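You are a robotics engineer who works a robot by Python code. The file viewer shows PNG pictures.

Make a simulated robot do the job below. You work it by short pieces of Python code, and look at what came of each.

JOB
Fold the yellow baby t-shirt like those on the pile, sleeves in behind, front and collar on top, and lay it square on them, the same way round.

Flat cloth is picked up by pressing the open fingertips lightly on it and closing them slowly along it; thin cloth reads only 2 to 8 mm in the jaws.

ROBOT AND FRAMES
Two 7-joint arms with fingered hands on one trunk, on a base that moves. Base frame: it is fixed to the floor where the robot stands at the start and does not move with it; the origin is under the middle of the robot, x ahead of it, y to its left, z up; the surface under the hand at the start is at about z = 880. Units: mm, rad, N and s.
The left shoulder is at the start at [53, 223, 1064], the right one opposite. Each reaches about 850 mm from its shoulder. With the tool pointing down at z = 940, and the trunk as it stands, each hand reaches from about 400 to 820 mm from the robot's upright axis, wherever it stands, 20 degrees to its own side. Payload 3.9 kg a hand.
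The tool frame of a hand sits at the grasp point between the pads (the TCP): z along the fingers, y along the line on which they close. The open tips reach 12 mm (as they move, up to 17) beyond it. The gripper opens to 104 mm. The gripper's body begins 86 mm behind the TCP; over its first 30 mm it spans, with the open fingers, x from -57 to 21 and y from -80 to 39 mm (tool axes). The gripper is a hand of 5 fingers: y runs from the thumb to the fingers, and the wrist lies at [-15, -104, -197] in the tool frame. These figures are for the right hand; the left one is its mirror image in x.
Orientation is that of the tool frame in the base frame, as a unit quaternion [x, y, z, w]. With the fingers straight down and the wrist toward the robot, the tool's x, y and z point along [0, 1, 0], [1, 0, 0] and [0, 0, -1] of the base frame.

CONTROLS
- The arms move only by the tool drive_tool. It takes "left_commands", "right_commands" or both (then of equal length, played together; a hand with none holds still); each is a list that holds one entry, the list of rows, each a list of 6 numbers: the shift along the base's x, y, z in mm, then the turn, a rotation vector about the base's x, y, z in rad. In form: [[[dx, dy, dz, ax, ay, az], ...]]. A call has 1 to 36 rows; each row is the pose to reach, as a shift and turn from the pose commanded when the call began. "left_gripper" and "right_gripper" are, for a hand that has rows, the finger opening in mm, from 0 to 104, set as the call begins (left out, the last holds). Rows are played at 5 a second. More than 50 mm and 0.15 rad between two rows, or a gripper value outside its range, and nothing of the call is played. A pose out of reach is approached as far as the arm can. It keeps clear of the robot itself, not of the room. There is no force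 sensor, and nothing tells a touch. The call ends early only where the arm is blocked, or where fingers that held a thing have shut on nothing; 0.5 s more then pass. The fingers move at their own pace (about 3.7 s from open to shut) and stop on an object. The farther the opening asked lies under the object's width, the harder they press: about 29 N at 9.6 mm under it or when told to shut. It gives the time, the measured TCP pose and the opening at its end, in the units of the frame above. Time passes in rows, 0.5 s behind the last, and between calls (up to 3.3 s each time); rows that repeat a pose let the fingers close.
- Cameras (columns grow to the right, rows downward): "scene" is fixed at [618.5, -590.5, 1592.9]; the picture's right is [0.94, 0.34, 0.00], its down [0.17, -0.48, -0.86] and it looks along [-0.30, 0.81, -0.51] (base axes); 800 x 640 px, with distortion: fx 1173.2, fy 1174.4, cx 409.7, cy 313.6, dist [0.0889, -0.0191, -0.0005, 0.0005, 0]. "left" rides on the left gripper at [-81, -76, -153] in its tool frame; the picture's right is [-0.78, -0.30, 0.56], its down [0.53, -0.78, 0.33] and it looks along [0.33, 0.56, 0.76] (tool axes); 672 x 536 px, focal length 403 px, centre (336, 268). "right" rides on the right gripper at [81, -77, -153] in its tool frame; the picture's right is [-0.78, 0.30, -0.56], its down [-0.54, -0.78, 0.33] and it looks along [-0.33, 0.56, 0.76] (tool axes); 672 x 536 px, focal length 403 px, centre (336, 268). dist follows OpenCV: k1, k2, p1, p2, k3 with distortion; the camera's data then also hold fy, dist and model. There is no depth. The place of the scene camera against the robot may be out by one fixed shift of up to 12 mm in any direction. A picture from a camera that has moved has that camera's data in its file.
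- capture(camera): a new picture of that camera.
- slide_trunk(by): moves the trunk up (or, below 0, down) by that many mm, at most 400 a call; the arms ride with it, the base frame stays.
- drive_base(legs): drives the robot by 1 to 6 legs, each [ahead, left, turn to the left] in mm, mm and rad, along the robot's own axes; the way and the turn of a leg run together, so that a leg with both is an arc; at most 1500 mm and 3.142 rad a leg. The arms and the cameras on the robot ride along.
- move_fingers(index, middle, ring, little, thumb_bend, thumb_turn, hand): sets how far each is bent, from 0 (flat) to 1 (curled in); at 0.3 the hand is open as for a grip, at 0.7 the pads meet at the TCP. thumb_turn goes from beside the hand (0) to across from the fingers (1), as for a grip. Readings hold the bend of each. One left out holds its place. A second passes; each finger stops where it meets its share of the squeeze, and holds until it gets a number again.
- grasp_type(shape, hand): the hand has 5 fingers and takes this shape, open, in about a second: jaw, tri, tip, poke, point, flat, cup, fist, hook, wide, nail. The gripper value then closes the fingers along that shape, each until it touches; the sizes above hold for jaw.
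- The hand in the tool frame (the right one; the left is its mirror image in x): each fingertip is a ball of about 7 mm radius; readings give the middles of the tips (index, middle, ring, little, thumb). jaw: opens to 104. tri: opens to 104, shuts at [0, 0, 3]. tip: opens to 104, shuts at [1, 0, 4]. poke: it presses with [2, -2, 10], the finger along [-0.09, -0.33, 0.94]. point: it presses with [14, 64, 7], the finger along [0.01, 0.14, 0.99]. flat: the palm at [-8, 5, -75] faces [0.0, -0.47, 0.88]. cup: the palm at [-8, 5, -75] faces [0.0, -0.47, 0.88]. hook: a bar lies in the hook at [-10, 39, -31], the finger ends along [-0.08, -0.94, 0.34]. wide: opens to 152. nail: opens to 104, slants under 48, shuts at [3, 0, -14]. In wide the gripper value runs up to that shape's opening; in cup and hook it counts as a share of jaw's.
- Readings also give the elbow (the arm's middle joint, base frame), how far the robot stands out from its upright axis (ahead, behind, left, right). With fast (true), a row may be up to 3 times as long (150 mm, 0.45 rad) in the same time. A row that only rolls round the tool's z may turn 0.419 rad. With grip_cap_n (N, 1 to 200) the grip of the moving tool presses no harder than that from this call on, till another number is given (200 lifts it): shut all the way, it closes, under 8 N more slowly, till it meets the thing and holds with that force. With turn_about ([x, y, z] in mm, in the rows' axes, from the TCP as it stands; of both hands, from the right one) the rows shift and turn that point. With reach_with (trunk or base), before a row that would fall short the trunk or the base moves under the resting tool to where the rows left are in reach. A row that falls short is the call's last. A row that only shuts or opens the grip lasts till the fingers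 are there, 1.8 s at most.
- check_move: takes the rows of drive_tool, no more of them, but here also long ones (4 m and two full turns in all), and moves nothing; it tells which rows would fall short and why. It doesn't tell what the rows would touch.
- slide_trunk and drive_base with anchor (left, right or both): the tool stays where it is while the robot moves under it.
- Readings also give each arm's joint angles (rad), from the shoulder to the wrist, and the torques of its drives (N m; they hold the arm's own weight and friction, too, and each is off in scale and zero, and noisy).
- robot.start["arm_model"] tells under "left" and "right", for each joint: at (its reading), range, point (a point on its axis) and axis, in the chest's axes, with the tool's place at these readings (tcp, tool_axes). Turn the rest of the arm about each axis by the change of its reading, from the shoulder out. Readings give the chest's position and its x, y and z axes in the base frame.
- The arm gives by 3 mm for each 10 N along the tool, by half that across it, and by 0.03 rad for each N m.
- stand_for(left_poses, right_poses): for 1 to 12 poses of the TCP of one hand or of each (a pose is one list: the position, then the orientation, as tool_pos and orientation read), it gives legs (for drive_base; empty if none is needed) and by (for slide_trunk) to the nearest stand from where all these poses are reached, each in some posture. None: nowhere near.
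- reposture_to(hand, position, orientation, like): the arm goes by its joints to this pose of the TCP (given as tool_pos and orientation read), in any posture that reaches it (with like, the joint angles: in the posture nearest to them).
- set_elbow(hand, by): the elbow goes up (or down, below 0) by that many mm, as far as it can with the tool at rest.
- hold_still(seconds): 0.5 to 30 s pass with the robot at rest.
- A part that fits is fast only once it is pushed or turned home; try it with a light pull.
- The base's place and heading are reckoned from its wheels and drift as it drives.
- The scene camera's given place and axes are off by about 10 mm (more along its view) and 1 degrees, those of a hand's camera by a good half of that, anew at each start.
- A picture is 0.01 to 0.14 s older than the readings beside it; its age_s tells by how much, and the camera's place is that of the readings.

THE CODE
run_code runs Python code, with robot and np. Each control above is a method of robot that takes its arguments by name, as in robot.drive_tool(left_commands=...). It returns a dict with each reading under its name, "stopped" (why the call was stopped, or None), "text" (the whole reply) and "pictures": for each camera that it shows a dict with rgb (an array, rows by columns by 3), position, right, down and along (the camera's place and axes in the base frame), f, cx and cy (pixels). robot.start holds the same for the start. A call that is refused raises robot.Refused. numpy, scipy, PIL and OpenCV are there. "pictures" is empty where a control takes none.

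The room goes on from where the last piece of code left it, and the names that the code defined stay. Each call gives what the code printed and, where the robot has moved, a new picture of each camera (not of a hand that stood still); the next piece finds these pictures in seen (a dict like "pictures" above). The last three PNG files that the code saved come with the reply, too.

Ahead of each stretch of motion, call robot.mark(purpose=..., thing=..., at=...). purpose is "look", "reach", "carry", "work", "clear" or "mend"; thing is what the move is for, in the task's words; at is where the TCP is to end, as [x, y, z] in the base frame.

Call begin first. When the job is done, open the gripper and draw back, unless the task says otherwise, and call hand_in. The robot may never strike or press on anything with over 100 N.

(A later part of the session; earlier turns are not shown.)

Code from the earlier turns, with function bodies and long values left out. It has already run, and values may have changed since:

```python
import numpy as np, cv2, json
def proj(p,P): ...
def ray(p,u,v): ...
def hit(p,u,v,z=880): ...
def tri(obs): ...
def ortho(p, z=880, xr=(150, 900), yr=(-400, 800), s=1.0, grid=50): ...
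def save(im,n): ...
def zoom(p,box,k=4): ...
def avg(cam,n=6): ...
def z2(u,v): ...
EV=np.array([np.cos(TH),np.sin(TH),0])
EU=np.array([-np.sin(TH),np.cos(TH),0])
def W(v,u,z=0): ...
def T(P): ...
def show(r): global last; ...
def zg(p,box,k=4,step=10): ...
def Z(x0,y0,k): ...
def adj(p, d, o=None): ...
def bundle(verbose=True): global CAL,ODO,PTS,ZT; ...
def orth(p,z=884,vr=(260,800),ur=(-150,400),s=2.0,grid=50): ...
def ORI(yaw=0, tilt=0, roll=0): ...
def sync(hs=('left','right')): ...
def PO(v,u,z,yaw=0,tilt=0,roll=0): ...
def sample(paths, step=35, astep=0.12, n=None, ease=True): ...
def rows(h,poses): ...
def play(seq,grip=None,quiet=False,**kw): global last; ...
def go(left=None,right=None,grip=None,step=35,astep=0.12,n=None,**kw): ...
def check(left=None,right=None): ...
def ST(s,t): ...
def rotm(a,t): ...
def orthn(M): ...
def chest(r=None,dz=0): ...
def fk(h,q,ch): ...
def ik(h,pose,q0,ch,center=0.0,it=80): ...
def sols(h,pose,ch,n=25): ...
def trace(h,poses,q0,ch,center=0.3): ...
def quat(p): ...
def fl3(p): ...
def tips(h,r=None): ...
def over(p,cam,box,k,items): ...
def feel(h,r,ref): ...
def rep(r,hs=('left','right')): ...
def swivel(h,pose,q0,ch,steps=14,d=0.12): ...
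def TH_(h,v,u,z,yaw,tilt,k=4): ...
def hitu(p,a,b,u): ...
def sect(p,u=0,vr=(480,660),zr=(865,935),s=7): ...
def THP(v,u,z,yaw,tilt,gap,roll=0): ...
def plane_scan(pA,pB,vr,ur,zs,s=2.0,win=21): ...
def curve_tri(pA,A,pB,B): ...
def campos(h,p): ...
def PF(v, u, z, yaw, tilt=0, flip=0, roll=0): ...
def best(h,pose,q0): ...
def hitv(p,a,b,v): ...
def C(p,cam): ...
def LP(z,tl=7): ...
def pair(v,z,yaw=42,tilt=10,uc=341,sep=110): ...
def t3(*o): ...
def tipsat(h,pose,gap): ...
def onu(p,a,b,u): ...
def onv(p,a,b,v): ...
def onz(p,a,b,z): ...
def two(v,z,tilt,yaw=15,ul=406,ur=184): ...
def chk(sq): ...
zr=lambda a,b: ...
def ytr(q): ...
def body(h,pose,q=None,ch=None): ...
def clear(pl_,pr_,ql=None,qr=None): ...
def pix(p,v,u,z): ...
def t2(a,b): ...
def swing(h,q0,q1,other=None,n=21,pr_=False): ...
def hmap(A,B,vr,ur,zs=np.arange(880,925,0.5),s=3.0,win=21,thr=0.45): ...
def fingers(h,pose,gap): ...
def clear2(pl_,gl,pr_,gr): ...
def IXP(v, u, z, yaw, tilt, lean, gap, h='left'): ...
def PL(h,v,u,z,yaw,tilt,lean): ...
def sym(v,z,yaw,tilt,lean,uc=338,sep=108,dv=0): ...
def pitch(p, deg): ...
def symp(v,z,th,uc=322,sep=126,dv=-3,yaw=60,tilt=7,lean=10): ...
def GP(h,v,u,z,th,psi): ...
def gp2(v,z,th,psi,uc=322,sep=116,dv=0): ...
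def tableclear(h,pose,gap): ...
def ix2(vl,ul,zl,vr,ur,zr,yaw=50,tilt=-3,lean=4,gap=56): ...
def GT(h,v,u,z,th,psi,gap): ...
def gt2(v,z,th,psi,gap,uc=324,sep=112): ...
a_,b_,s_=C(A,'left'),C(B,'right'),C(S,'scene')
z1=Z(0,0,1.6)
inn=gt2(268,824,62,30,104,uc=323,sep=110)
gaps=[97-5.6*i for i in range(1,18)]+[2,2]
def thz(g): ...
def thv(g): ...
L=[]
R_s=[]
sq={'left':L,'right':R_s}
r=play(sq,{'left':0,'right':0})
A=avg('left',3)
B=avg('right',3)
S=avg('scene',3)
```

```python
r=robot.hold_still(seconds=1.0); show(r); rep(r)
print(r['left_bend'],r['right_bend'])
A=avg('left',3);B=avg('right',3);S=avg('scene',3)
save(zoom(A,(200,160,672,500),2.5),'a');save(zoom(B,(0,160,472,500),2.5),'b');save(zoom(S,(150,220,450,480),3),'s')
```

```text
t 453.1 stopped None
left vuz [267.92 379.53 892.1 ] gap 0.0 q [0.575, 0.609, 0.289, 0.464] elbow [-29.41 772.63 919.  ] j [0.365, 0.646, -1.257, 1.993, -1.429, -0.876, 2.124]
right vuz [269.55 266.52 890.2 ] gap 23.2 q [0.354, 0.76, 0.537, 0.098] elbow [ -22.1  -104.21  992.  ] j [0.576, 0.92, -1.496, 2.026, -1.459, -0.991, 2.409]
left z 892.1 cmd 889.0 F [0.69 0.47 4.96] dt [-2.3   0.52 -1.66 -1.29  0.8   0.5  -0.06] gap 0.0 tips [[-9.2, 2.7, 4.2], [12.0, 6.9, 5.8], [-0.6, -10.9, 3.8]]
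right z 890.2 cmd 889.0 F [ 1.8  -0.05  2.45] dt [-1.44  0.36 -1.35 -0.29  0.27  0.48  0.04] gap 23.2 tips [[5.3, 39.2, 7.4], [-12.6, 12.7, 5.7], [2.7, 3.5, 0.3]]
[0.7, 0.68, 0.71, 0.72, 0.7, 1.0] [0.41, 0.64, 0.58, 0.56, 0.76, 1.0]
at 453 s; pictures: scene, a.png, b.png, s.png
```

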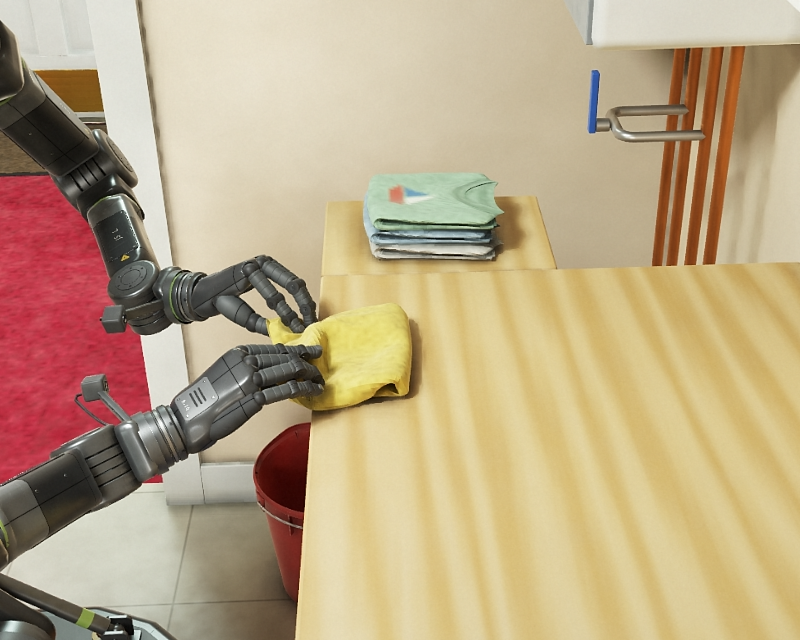

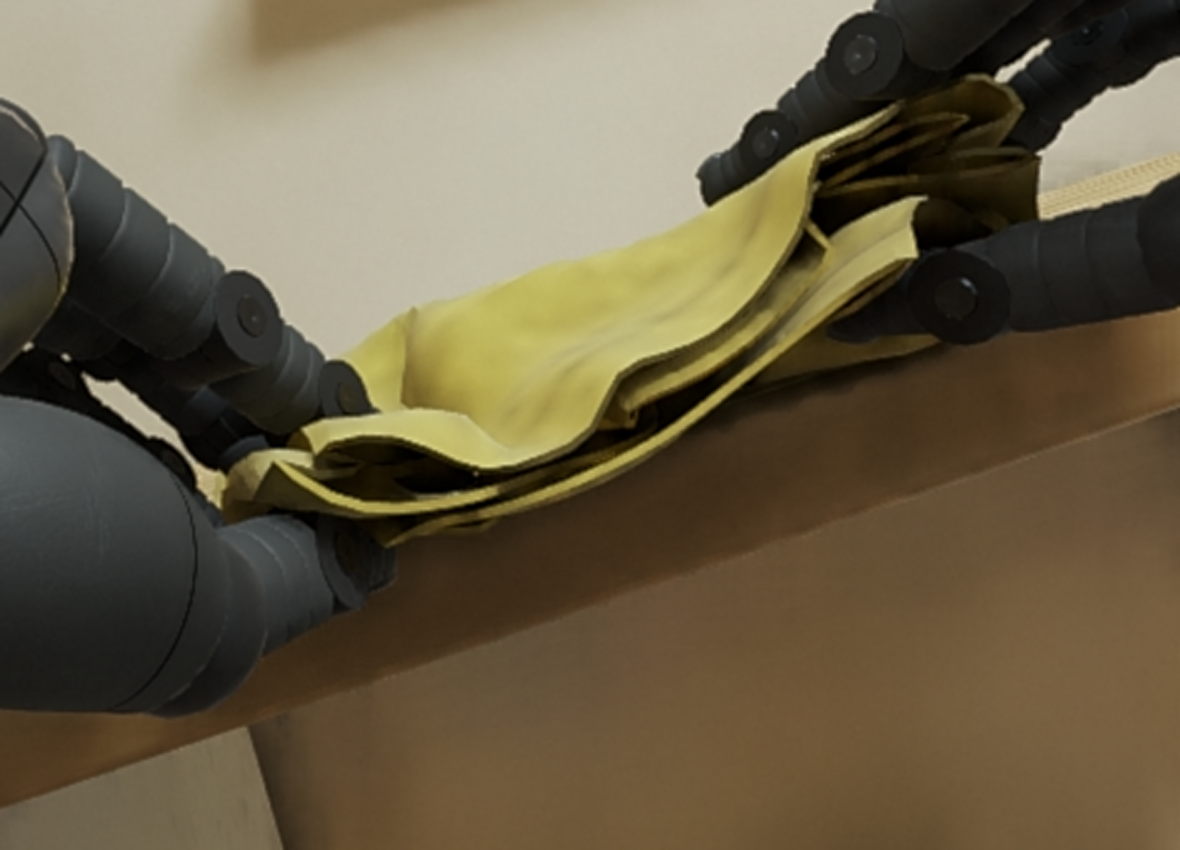

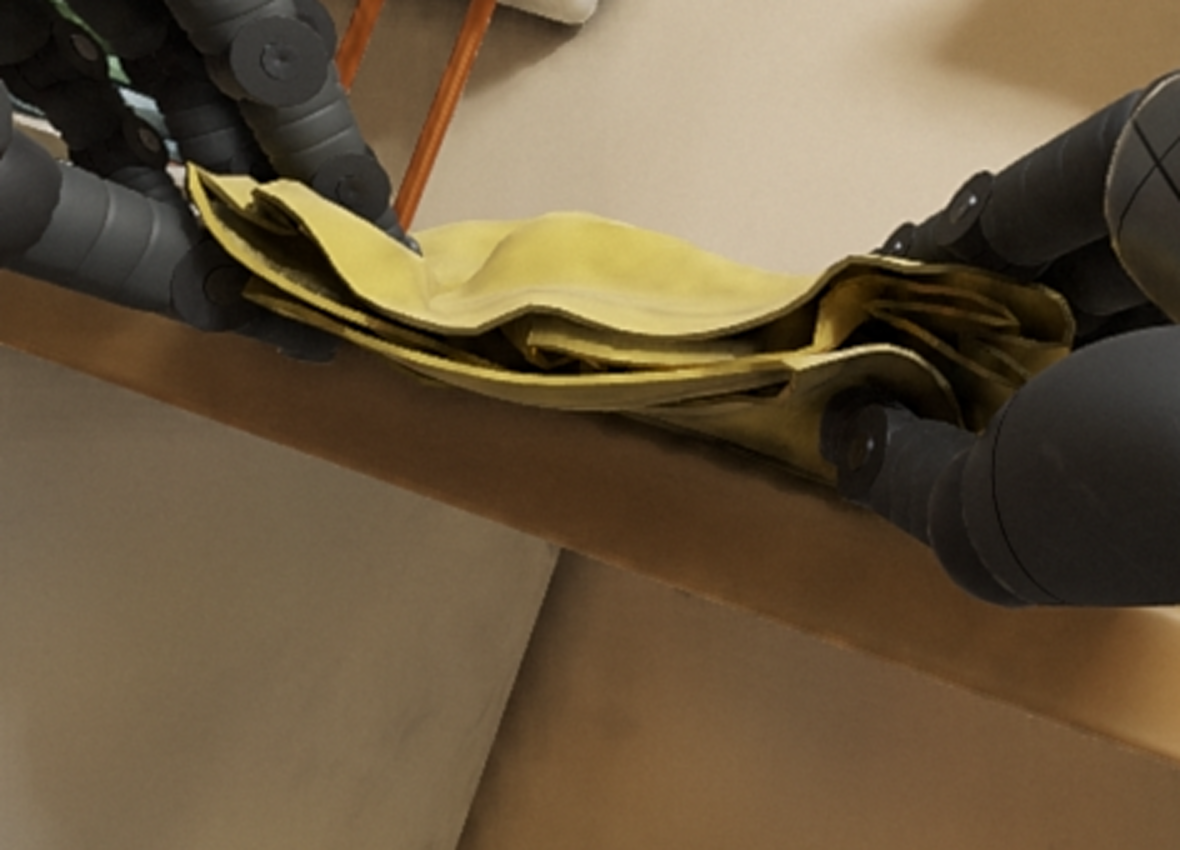

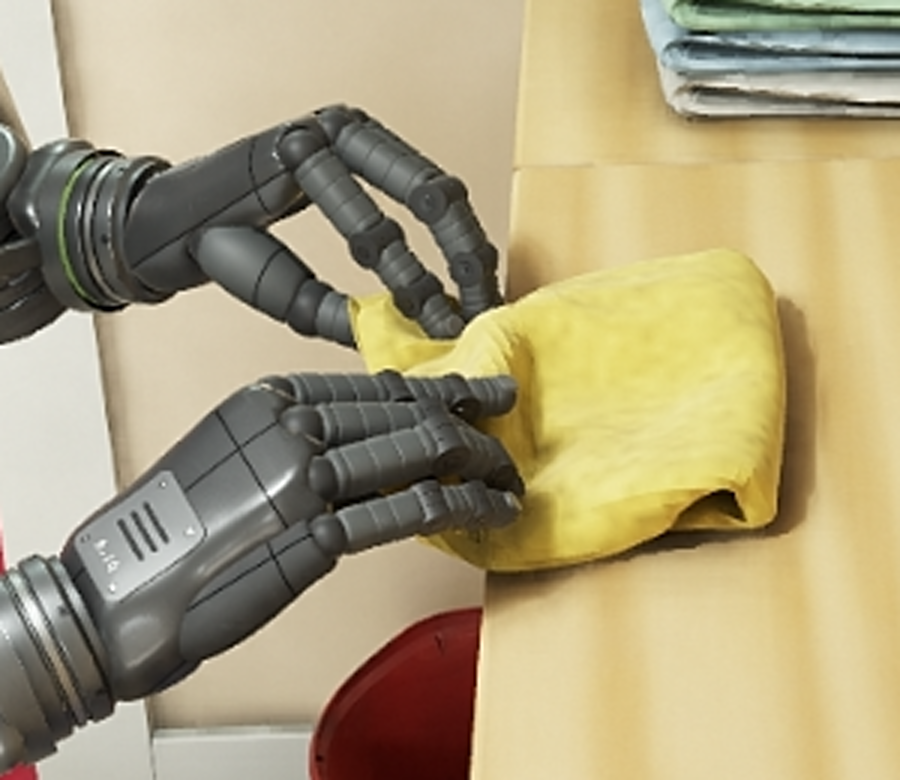

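```python
pL,pR=gp2(270,895,62,30,323,113)
robot.mark(purpose='mend',thing='right-hand grip on the yellow t-shirt',at=fl3(pR[0]))
r=play({'right':[GP('right',271,266.5,893,62,30),GP('right',272,266.5,895,62,30),GP('right',272,266.5,895,62,30)]},{'right':32},quiet=True); rep(r,('right',)); print(r['right_bend'])
r=play({'right':[GP('right',272-0.3*i,266.5,895,62,30) for i in range(1,8)]},{'right':0}); rep(r); print(r['right_bend'])
A=avg('left',3);B=avg('right',3);S=avg('scene',3)
save(zoom(A,(200,160,672,500),2.5),'a');save(zoom(B,(0,160,472,500),2.5),'b');save(zoom(S,(150,220,450,480),3),'s')
```

```text
right z 895.6 cmd 895.0 F [-0.91 -0.9   0.22] dt [ 0.05 -0.17  0.2   0.1   0.03  0.11 -0.01] gap 33.2 tips [[6.1, 22.9, 4.1], [-11.1, 22.7, 4.2], [0.8, -23.4, 3.0]]
[0.58, 0.58, 0.58, 0.57, 0.57, 1.0]
t 457.6 stopped None
left vuz [267.92 379.53 892.  ] gap 0.0 q [0.575, 0.609, 0.289, 0.464] elbow [-29.41 772.63 919.  ] j [0.365, 0.646, -1.257, 1.993, -1.429, -0.876, 2.124]
right vuz [269.21 266.23 896.6 ] gap 0.0 q [0.354, 0.76, 0.537, 0.098] elbow [ -22.84 -106.07  994.  ] j [0.579, 0.929, -1.489, 2.047, -1.445, -0.986, 2.395]
right err [-0.69 -0.27  1.6 ] 0.005 rows 7
left z 892.0 cmd 889.0 F [ 1.31 -0.28  5.11] dt [-2.59  0.58 -1.84 -1.62  0.79  0.42 -0.03] gap 0.0 tips [[-9.2, 2.7, 4.2], [12.0, 6.9, 5.8], [-0.6, -10.9, 3.8]]
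right z 896.6 cmd 895.0 F [1.91 0.37 2.72] dt [-1.83  0.49 -1.33 -0.53  0.33  0.45  0.05] gap 0.0 tips [[8.1, 5.4, 5.3], [-11.0, 6.1, 6.3], [0.2, -12.0, 4.1]]
[0.68, 0.69, 0.71, 0.72, 0.7, 1.0]
at 461 s; pictures: scene, right, a.png, b.png, s.png
```

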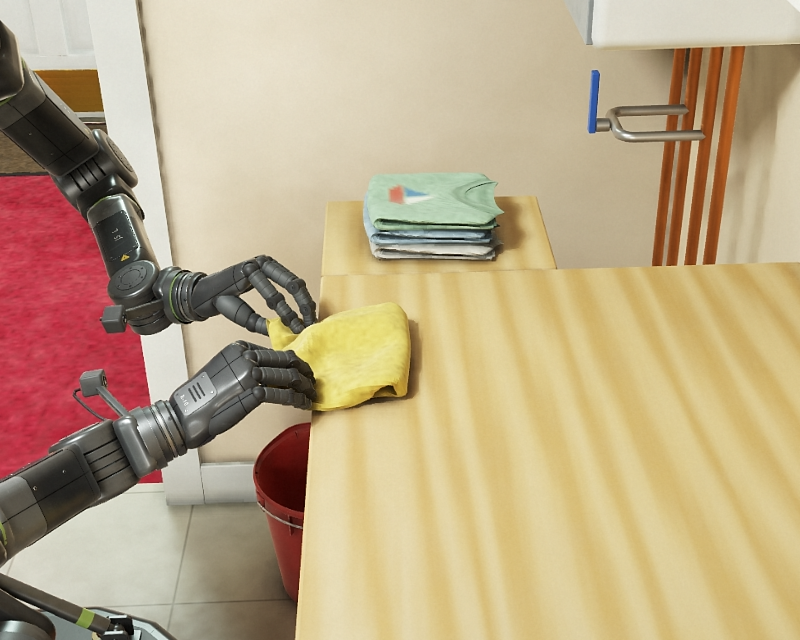

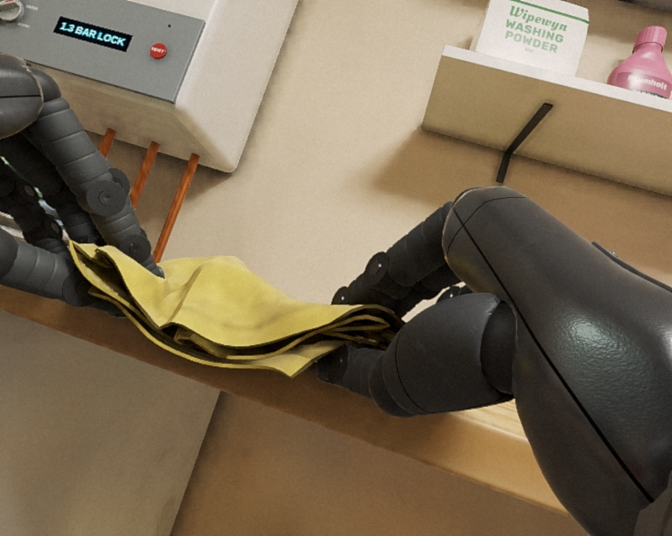

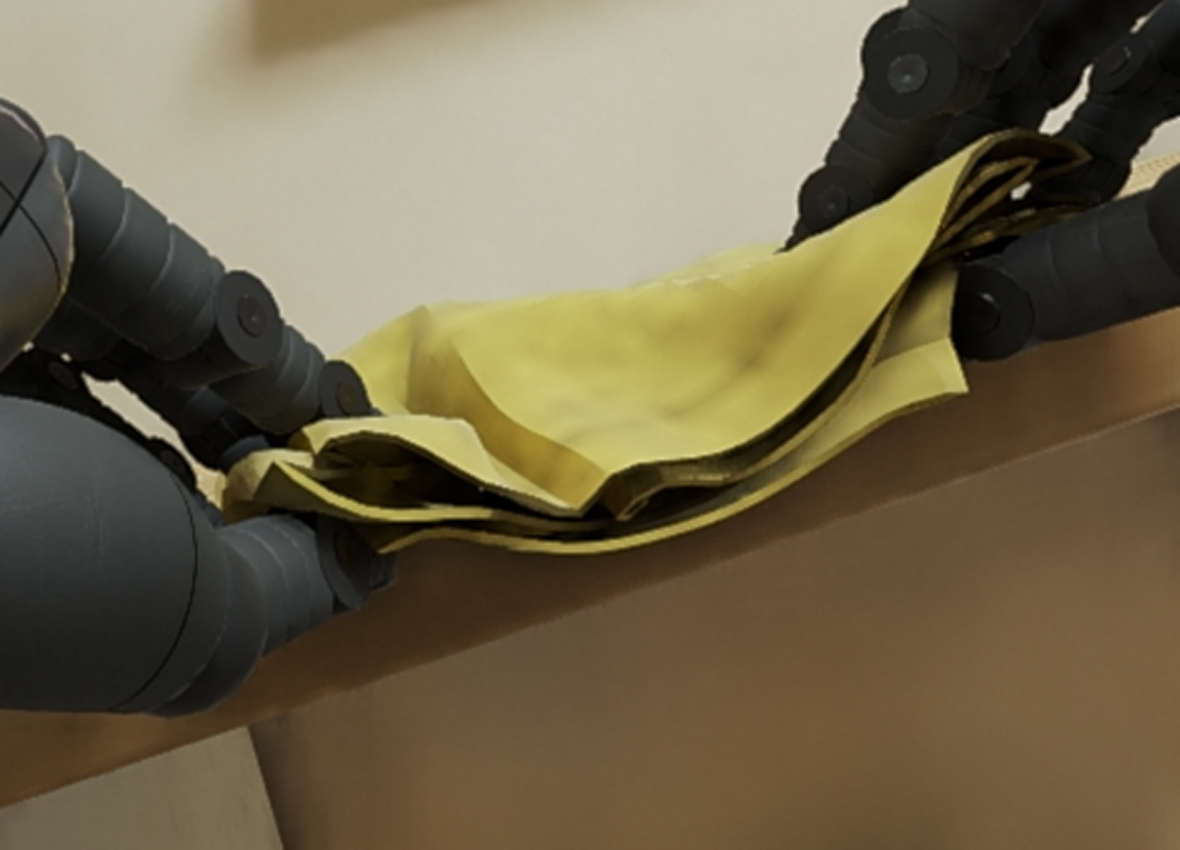

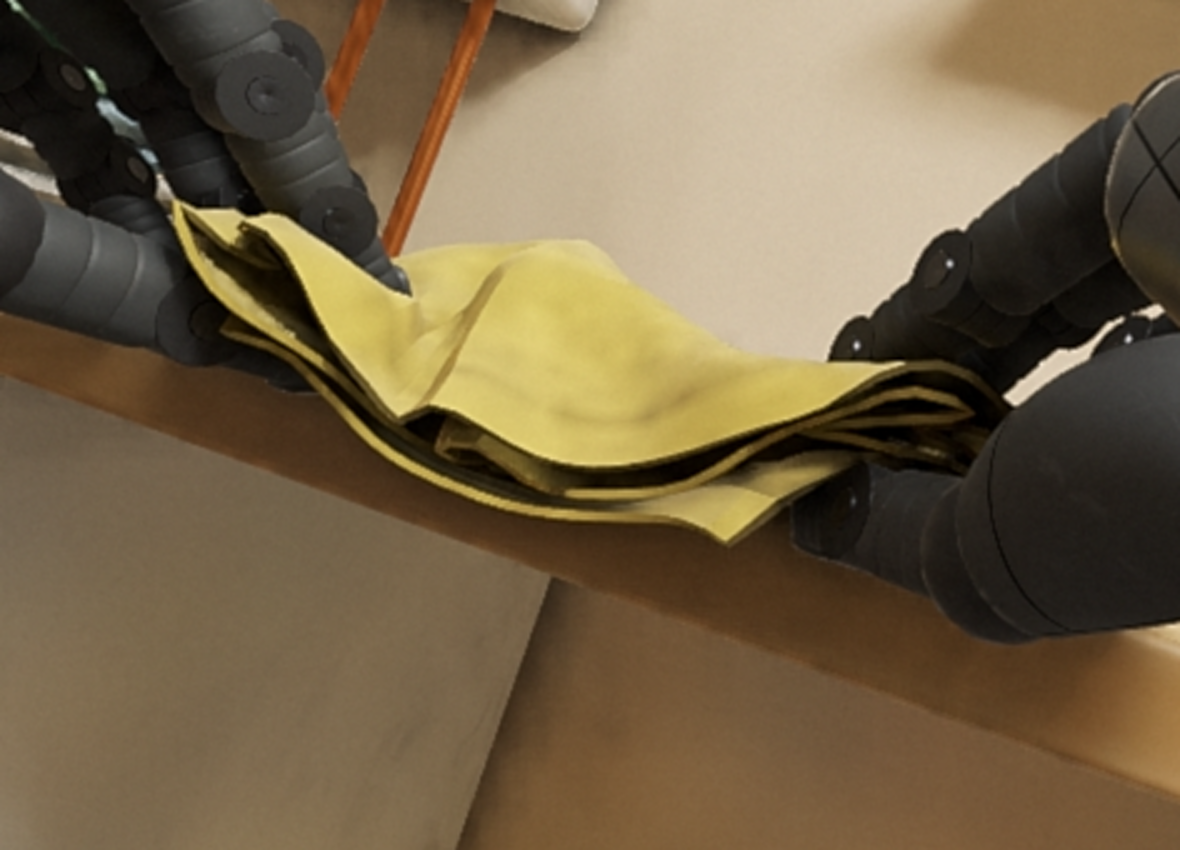

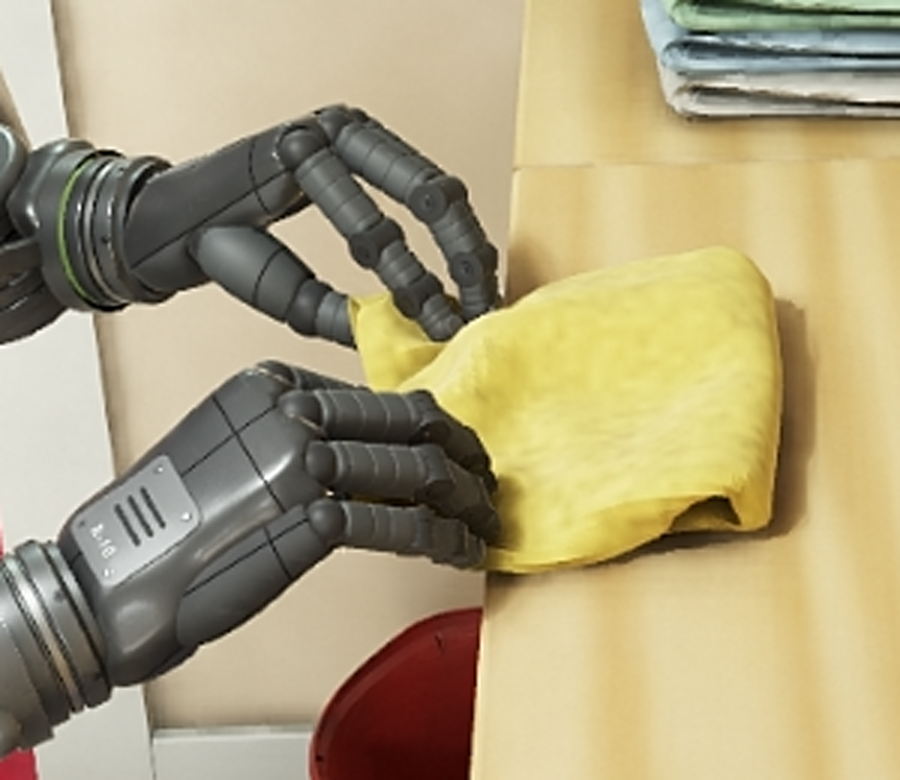

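```python
s_=C(S,'scene')
print('wall foot',onz(s_,215,505,0),onz(s_,180,505,0))
def shifted(p,dv,du): return (p[0]-dv*EV-du*EU,p[1])
def trace(path,dv=0,du=0,q=None):
    q=dict(q or {h:np.array(last[h+'_joint angles']) for h in('left','right')}); ch=chest()
    for pp in path:
        out=[]
        for h,p in zip(('left','right'),pp):
            qq,e,el,m=ik(h,shifted(p,dv,du),q[h],ch,center=0.3,it=60); q[h]=qq
            w=p[0]+p[1].apply([-15*(1 if h=='right' else -1),-104,-197])
            out.append(f"{h[0]} e{e:.1f} m{m:.2f} el{(T(el)+[dv,du,0]).round(0)} w{T(w).round(0)} q{np.round(qq,1)}")
        print(T(pp[1][0]).round(0),' | '.join(out))
    return q
lift=[gp2(v,z,th,30,323,116) for v,z,th in((272,930,50),(285,985,28),(300,1040,8),(305,1085,0))]
q1=trace(lift)
lay=[gp2(v,z,th,30,uc,116) for v,z,th,uc in((400,1090,0,400),(370,1090,0,520),(352,1088,0,624),(390,1055,-15,624),(440,1005,-30,624),(475,962,-40,624),(520,985,-30,624))]
q2=trace(lay,120,15,q1)
```

```text
wall foot [   6.  1154.8    0. ] [ -67.1 1159.9   -0. ]
[272. 265. 930.] l e0.0 m0.29 el[-37. 770. 917.] w[ 80. 492. 955.] q[ 0.3  0.6 -1.   2.2 -0.8 -0.8  1.7] | r e0.0 m0.25 el[ -48. -118.  995.] w[ 80. 154. 955.] q[ 0.4  1.  -1.2  2.3 -0.9 -0.8  2. ]
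[285. 265. 985.] l e0.0 m0.15 el[ 46. 759. 953.] w[ 117.  492. 1080.] q[ 0.6  0.6 -0.9  2.4  0.  -1.2  1.4] | r e0.0 m0.11 el[   4. -126. 1044.] w[ 117.  154. 1080.] q[ 0.8  1.  -1.1  2.4  0.1 -0.9  1.6]
[ 300.  265. 1040.] l e0.0 m0.29 el[ 128.  768. 1068.] w[ 174.  492. 1187.] q[ 1.2  0.6 -1.   2.2  0.7 -1.4  1.5] | r e0.0 m0.25 el[  59. -115. 1107.] w[ 174.  154. 1187.] q[ 1.2  0.9 -1.1  2.3  0.9 -1.1  1.4]
[ 305.  265. 1085.] l e0.0 m0.41 el[ 143.  776. 1158.] w[ 201.  492. 1248.] q[ 1.5  0.7 -1.2  2.1  1.1 -1.3  1.6] | r e0.0 m0.38 el[  79. -108. 1155.] w[ 201.  154. 1248.] q[ 1.5  0.9 -1.2  2.1  1.2 -1.2  1.4]
[ 400.  342. 1090.] l e0.0 m0.28 el[ 211.  850. 1175.] w[ 296.  569. 1253.] q[ 1.6  0.9 -1.2  2.2  1.2 -1.2  1.6] | r e0.0 m0.32 el[ 236.  -58. 1182.] w[ 296.  231. 1253.] q[ 1.6  0.8 -1.3  2.2  1.1 -1.3  1.6]
[ 370.  462. 1090.] l e0.0 m0.21 el[  85.  920. 1174.] w[ 266.  689. 1253.] q[ 1.5  1.4 -1.1  2.3  1.5 -1.1  1.2] | r e0.0 m0.40 el[ 295.   50. 1223.] w[ 266.  351. 1253.] q[ 1.8  0.4 -1.4  2.1  1.  -1.3  2. ]
[ 352.  566. 1088.] l e0.0 m0.33 el[ -15.  932. 1189.] w[ 248.  793. 1251.] q[ 1.4  1.7 -1.1  2.2  1.8 -1.   0.7] | r e0.0 m0.45 el[ 309.  158. 1246.] w[ 248.  455. 1251.] q[ 1.8  0.  -1.5  1.9  1.  -1.3  2.1]
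[ 390.  566. 1055.] l e0.0 m0.58 el[  68.  924. 1167.] w[ 332.  793. 1239.] q[ 1.3  1.4 -1.1  1.9  1.8 -1.2  0.8] | r e0.0 m0.47 el[ 314.  153. 1217.] w[ 332.  455. 1239.] q[ 1.7  0.1 -1.5  1.6  1.3 -1.2  1.9]
[ 440.  566. 1005.] l e0.0 m0.61 el[ 149.  893. 1151.] w[ 431.  793. 1198.] q[ 1.4  1.1 -1.2  1.6  1.8 -1.4  0.7] | r e0.0 m0.40 el[ 316.  175. 1173.] w[ 431.  455. 1198.] q[ 1.6 -0.  -1.5  1.3  1.5 -1.2  1.5]
[475. 566. 962.] l e0.0 m0.52 el[ 203.  855. 1144.] w[ 500.  793. 1154.] q[ 1.4  0.9 -1.3  1.2  1.8 -1.5  0.6] | r e0.0 m0.26 el[ 310.  219. 1144.] w[ 500.  455. 1154.] q[ 1.5 -0.1 -1.4  0.8  1.6 -1.3  1.3]
[520. 566. 985.] l e0.0 m0.61 el[ 214.  846. 1150.] w[ 511.  793. 1178.] q[ 1.5  0.9 -1.3  1.1  1.8 -1.4  0.5] | r e0.0 m0.23 el[ 309.  230. 1160.] w[ 511.  455. 1178.] q[ 1.6 -0.2 -1.4  0.8  1.5 -1.2  1.2]
at 461 s; pictures: none, as the robot has not moved
```

```python
lift=[gp2(v,z,th,30,323,sp) for v,z,th,sp in((274,925,52,115),(292,985,26,117),(304,1040,8,118),(305,1088,0,118))]
sq=sample({'left':[p[0] for p in lift],'right':[p[1] for p in lift]},step=16,astep=0.075)
print(len(sq['left'])); assert chk(sq)
robot.mark(purpose='carry',thing='folded yellow t-shirt',at=fl3(lift[-1][1][0]))
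r=play(sq); rep(r); print(r['left_bend'],r['right_bend'])
A=avg('left',3);B=avg('right',3);S=avg('scene',3)
save(zoom(A,(200,160,672,500),2.5),'a');save(zoom(B,(0,160,472,500),2.5),'b');save(zoom(S,(200,100,520,420),3),'s')
```

```text
17
t 469.9 stopped None
left vuz [ 303.64  381.68 1087.7 ] gap 0.0 q [0.542, 0.8, -0.145, 0.212] elbow [ 151.15  739.52 1079.  ] j [1.225, 0.525, -0.855, 2.114, 0.935, -1.587, 1.452]
right vuz [ 304.72  263.5  1087.4 ] gap 0.0 q [0.543, 0.799, 0.146, -0.215] elbow [  69.84 -113.89 1184.  ] j [1.627, 0.96, -1.333, 2.143, 1.243, -1.114, 1.433]
left err [-1.36 -0.32 -0.3 ] 0.005 rows 17
right err [-0.28 -0.5  -0.6 ] 0.003 rows 17
left z 1087.7 cmd 1088.0 F [-0.81  3.18 -3.71] dt [ 6.2  -1.02  1.88 -4.28  0.27  1.12 -0.03] gap 0.0 tips [[-10.0, 2.7, 4.2], [12.2, 3.8, 5.2], [0.4, -11.7, 4.7]]
right z 1087.4 cmd 1088.0 F [-4.15 -5.89 -2.83] dt [ 3.56 -4.17  2.04 -5.15  0.16  1.47  0.04] gap 0.0 tips [[8.8, 3.5, 4.4], [-11.1, 4.9, 6.0], [-0.3, -13.6, 5.2]]
[0.7, 0.7, 0.71, 0.72, 0.7, 1.0] [0.69, 0.7, 0.72, 0.72, 0.7, 1.0]
at 474 s; pictures: scene, right, left, a.png, b.png, s.png
```

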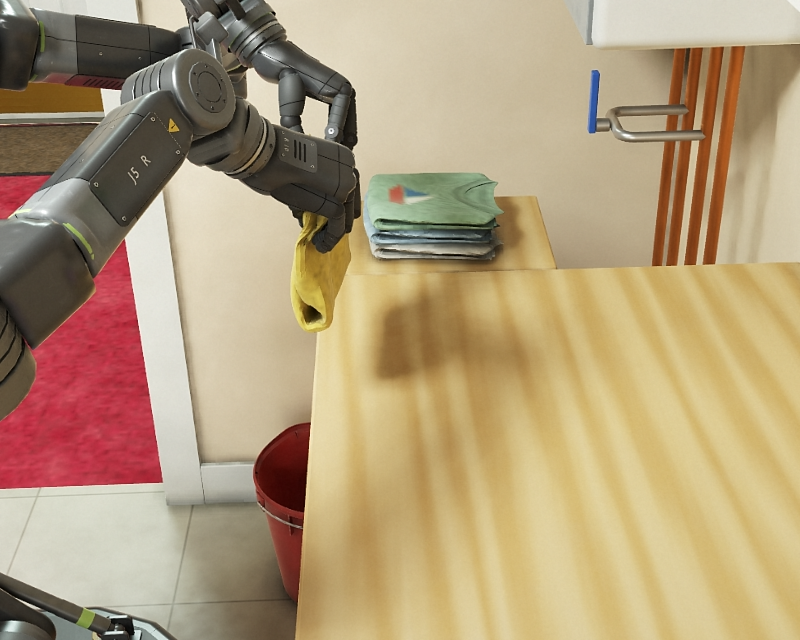

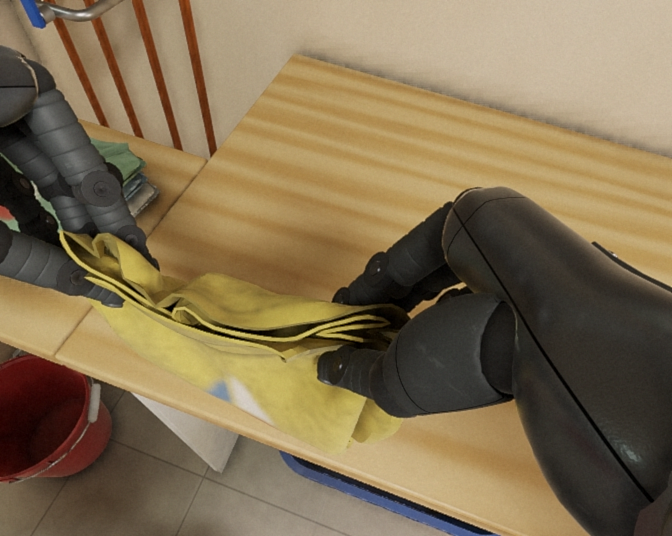

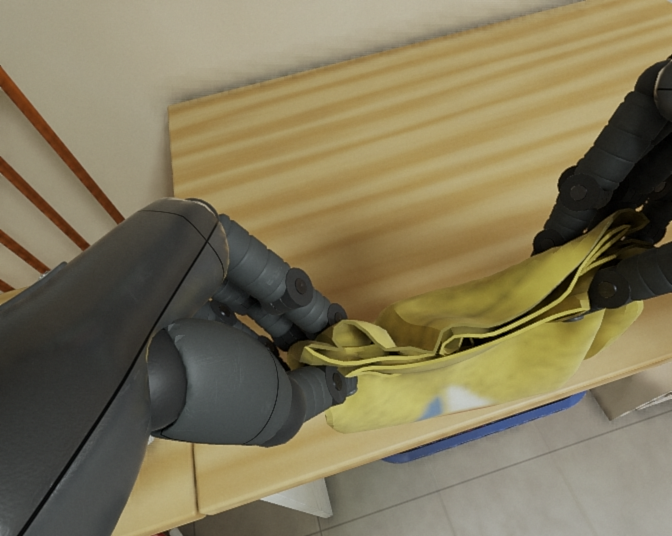

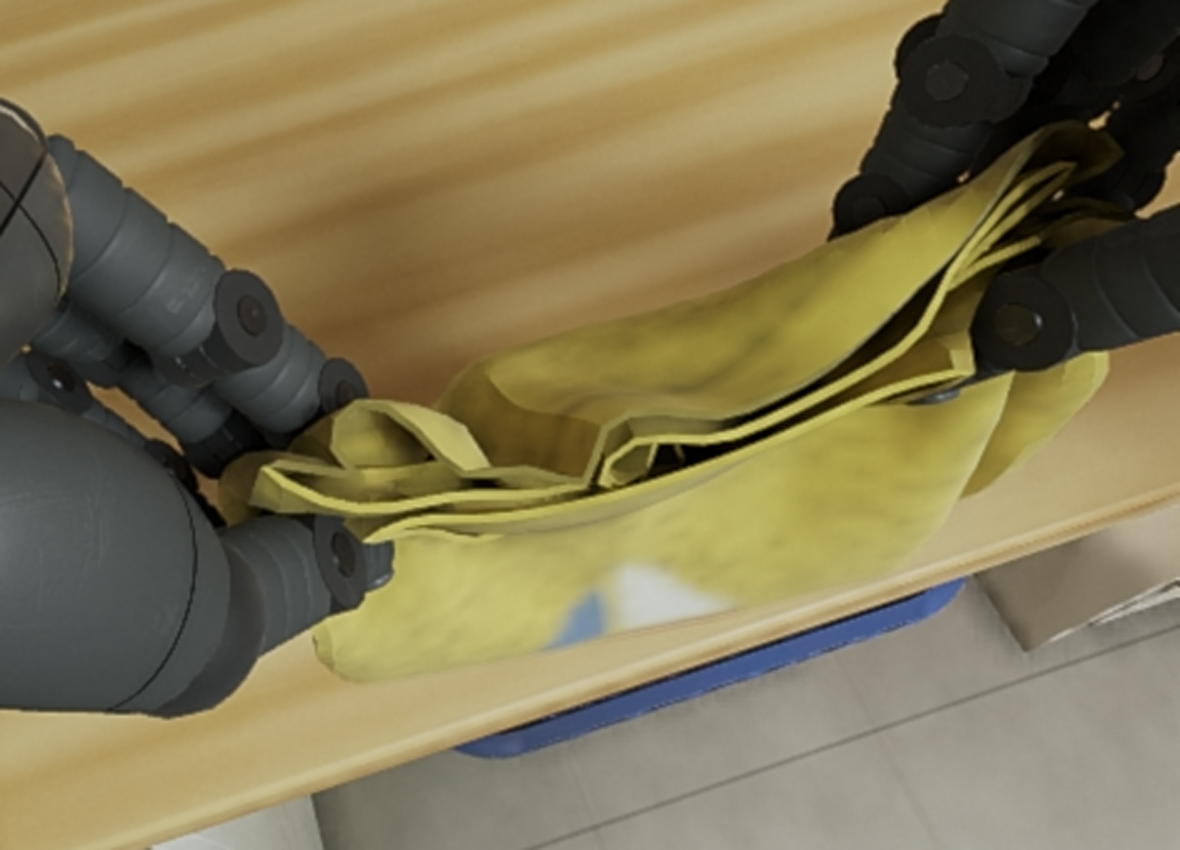

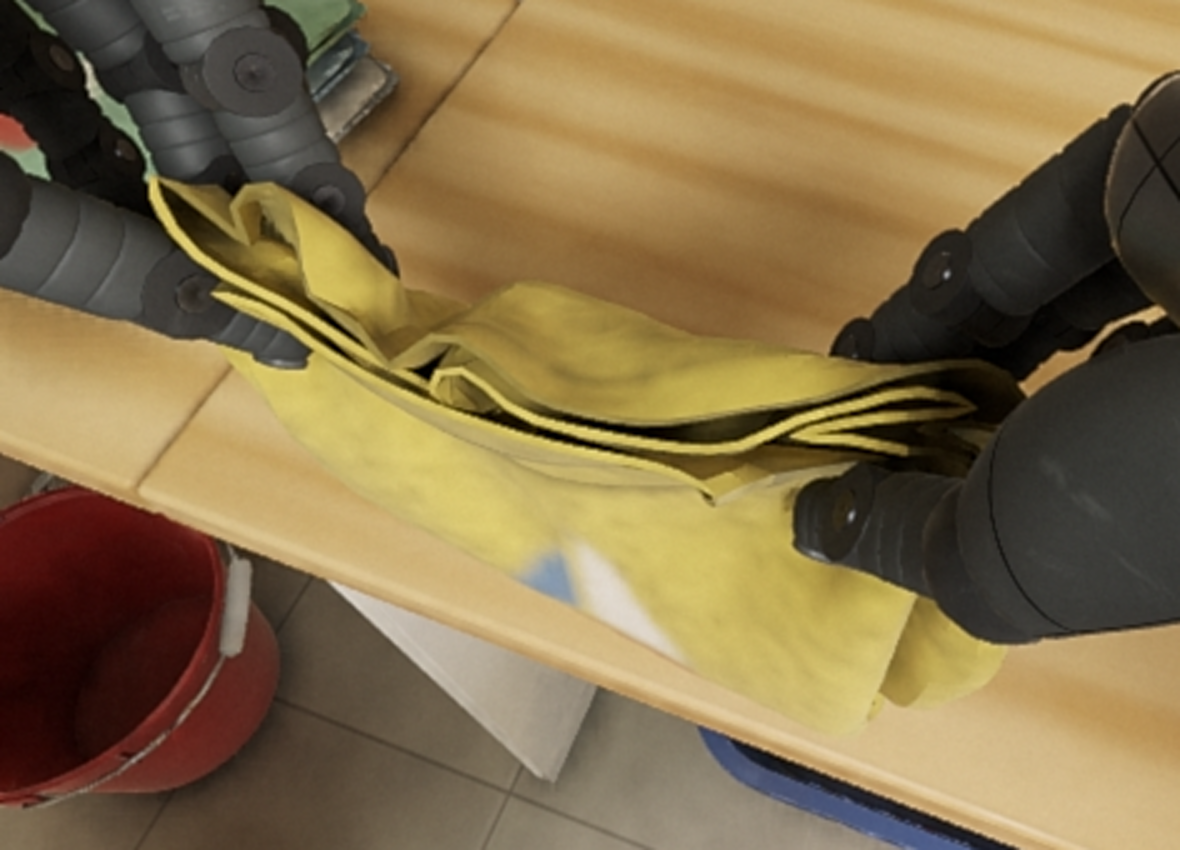

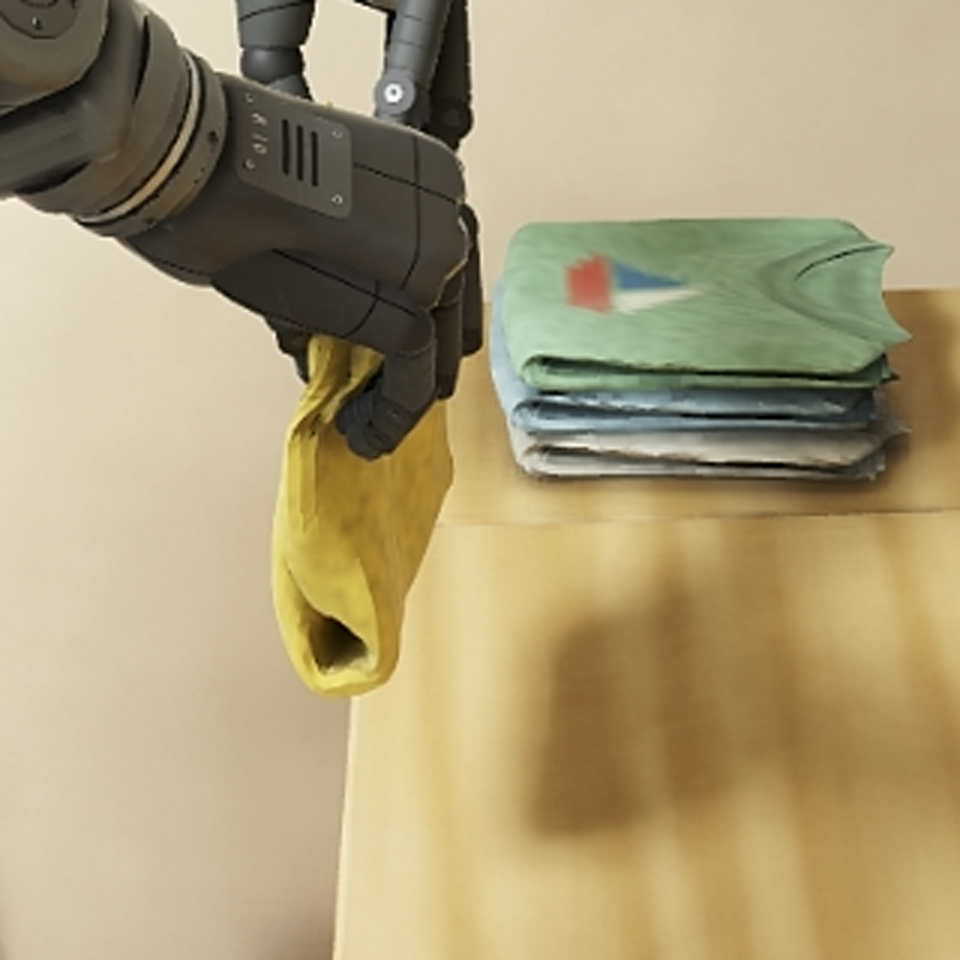

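```python
a_,b_,s_=C(A,'left'),C(B,'right'),C(S,'scene')
za=Z(200,160,2.5);zb=Z(0,160,2.5);zs=Z(200,100,3)
for p in [(340,696),(272,590),(395,670),(300,660)]: print(p,onu(s_,*zs(*p),245))
print('sail top');t3((a_,*za(622,563)),(b_,*zb(572,541)))
print('R collar');t3((a_,*za(974,377)),(b_,*zb(715,503)))
print('L collar');t3((a_,*za(366,541)),(b_,*zb(214,294)))
print('L hem');t3((a_,*za(265,467)),(b_,*zb(150,179)))
print('chest right edge',[onv(a_,*za(*p),292) for p in [(1010,375),(965,490),(925,545)]],[onv(b_,*zb(*p),292) for p in [(912,598),(880,690),(865,722)]])
print('hem right',[onv(a_,*za(*p),305) for p in [(1107,356),(1095,398),(975,492)]],[onv(b_,*zb(*p),305) for p in [(1005,648),(985,685),(900,706)]])
print('left',[onv(a_,*za(*p),295) for p in [(313,640),(330,672)]],[onv(b_,*zb(*p),295) for p in [(225,352),(275,410)]])
# pile in scene
for p in [(523,365),(515,228),(912,340),(893,247),(840,222),(880,368)]: print(p,onz(s_,*zs(*p),936))
print(last['robot x, y, heading'])
```

```text
(340, 696) [290.1 245.  968.5]
(272, 590) [ 269.9  245.  1010.8]
(395, 670) [309.2 245.  978. ]
(300, 660) [277.5 245.  983.3]
sail top
[ 288.   321.8 1028.1] [array([0.1, 0.3]), array([ 0.1, -0.3])]
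R collar
[ 277.1  281.1 1114.3] [array([-0.3, -0.8]), array([-0.3,  0.8])]
L collar
[ 286.   378.3 1105.9] [array([-0.4, -1.7]), array([-0.8,  1.4])]
L hem
[ 295.8  389.8 1121.7] [array([-0.2, -0.8]), array([-0.3,  0.6])]
chest right edge [array([ 292. ,  234.7, 1057.4]), array([292. , 201.2, 962.7]), array([292. , 186.9, 898.7])] [array([ 292. ,  244.1, 1056.9]), array([292. , 240. , 973.5]), array([292. , 238.9, 928. ])]
hem right [array([ 305. ,  167. , 1001.3]), array([305. , 147.6, 962.3]), array([305. , 153.7, 889. ])] [array([ 305. ,  214.4, 1003.3]), array([305. , 211.1, 964.5]), array([305. , 227.8, 905.4])]
left [array([ 295. ,  394.4, 1024.2]), array([295. , 394. , 990.2])] [array([ 295. ,  406.4, 1053.6]), array([ 295. ,  406. , 1024.2])]
(523, 365) [356.9 561.4 936. ]
(515, 228) [355.8 703.1 936. ]
(912, 340) [522.9 572.8 936. ]
(893, 247) [525.2 668.6 936. ]
(840, 222) [504.1 697.9 936. ]
(880, 368) [506.6 547.1 936. ]
[-273.9, 287.1, 0.369]
at 474 s; pictures: none, as the robot has not moved
```

```python
print('hem inner fold mid');t3((a_,*za(603,482)),(b_,*zb(432,385)))
print('hem pleat');t3((a_,*za(590,480)),(b_,*zb(390,366)))
print('hem pleat top');t3((a_,*za(622,418)),(b_,*zb(432,336)))
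print('hem R1');t3((a_,*za(1075,166)),(b_,*zb(972,409)))
print('hem R2');t3((a_,*za(1038,243)),(b_,*zb(907,452)))
print('hem R3');t3((a_,*za(958,272)),(b_,*zb(800,437)))
print('hem L top');t3((a_,*za(358,402)),(b_,*zb(247,186)))
for p in [(700,292),(590,285),(570,285),(897,378),(885,440),(910,432),(490,370),(515,440)]: print(p,onz(s_,*zs(*p),936),onu(s_,*zs(*p),552))
save(zoom(avg('scene'),(345,155,520,280),6),'s')
```

```text
hem inner fold mid
[ 285.1  337.6 1100. ] [array([-0.7, -2.1]), array([-1. ,  1.9])]
hem pleat
[ 283.   341.8 1108.5] [array([-0.5, -1.5]), array([-0.7,  1.3])]
hem pleat top
[ 288.   334.8 1115.4] [array([-0.2, -0.5]), array([-0.2,  0.4])]
hem R1
[ 302.9  247.4 1121.4] [array([-0.2, -0.5]), array([-0.2,  0.5])]
hem R2
[ 295.8  255.1 1112.8] [array([-0.5, -1.2]), array([-0.5,  1.3])]
hem R3
[ 293.1  272.3 1114.5] [array([0.7, 1.9]), array([ 0.7, -1.9])]
hem L top
[ 300.   373.5 1123.4] [array([0.2, 0.6]), array([ 0.2, -0.5])]
(700, 292) [435.8 628.  936. ] [431.4 552.  971.4]
(590, 285) [387.9 639.  936. ] [385.8 552.  976.3]
(570, 285) [379.1 639.7 936. ] [377.5 552.  976.5]
(897, 378) [512.7 537.1 936. ] [514.5 552.  928.6]
(885, 440) [501.8 481.6 936. ] [510.  552.  899.4]
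(910, 432) [512.6 487.9 936. ] [520.6 552.  902.8]
(490, 370) [342.9 557.7 936. ] [343.  552.  938.8]
(515, 440) [352.4 492.8 936. ] [352.4 552.  905.5]
at 476 s; pictures: s.png
```

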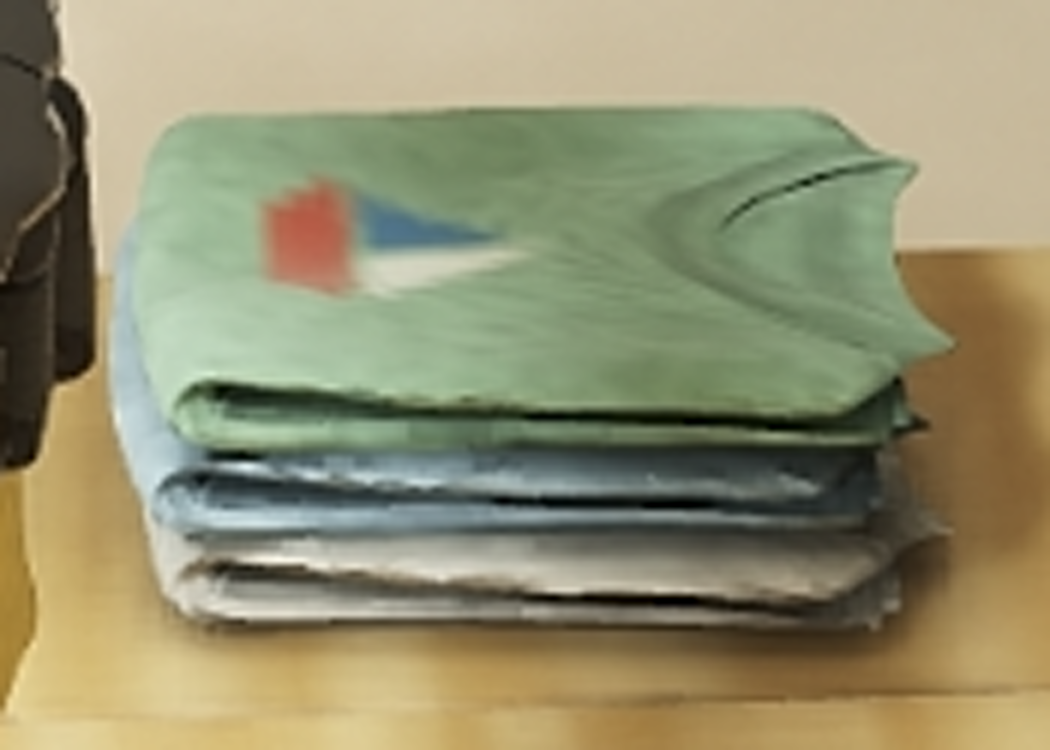

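```python
robot.mark(purpose='carry',thing='folded yellow t-shirt',at=fl3(W(425,264,1088)))
r=robot.drive_base(legs=[[120,0,0]]); show(r); sync(); print(r['robot x, y, heading'],T(np.array(r['robot x, y, heading'][:2]+[0]))); rep(r)
A=avg('left',3);B=avg('right',3);S=avg('scene',3)
items=[(P,7,(255,0,0)) for h in('left','right') for P in tips(h)]
save(over(S,'scene',(280,60,560,360),3,items),'s')
```

```text
t 478.4 stopped None
left vuz [ 421.11  380.99 1087.9 ] gap 0.0 q [0.542, 0.8, -0.145, 0.212] elbow [ 269.25  738.8  1079.  ] j [1.225, 0.525, -0.855, 2.114, 0.935, -1.587, 1.45]
right vuz [ 421.7   262.91 1087.8 ] gap 0.0 q [0.543, 0.799, 0.146, -0.215] elbow [ 187.57 -115.54 1184.  ] j [1.627, 0.958, -1.332, 2.145, 1.243, -1.115, 1.435]
[-162.5, 328.4, 0.369] [-29.56 365.21   0.  ]
left z 1087.9 cmd 1087.9 F [-0.72  2.95 -4.  ] dt [ 7.2  -1.48  1.7  -4.29  0.24  1.08  0.01] gap 0.0 tips [[-10.0, 2.7, 4.2], [12.2, 3.8, 5.2], [0.4, -11.7, 4.7]]
right z 1087.8 cmd 1087.8 F [-3.46 -5.13 -3.53] dt [ 4.29 -4.28  2.14 -5.2   0.18  1.4   0.03] gap 0.0 tips [[8.8, 3.5, 4.4], [-11.1, 4.9, 6.0], [-0.3, -13.6, 5.2]]
at 482 s; pictures: scene, right, left, s.png
```

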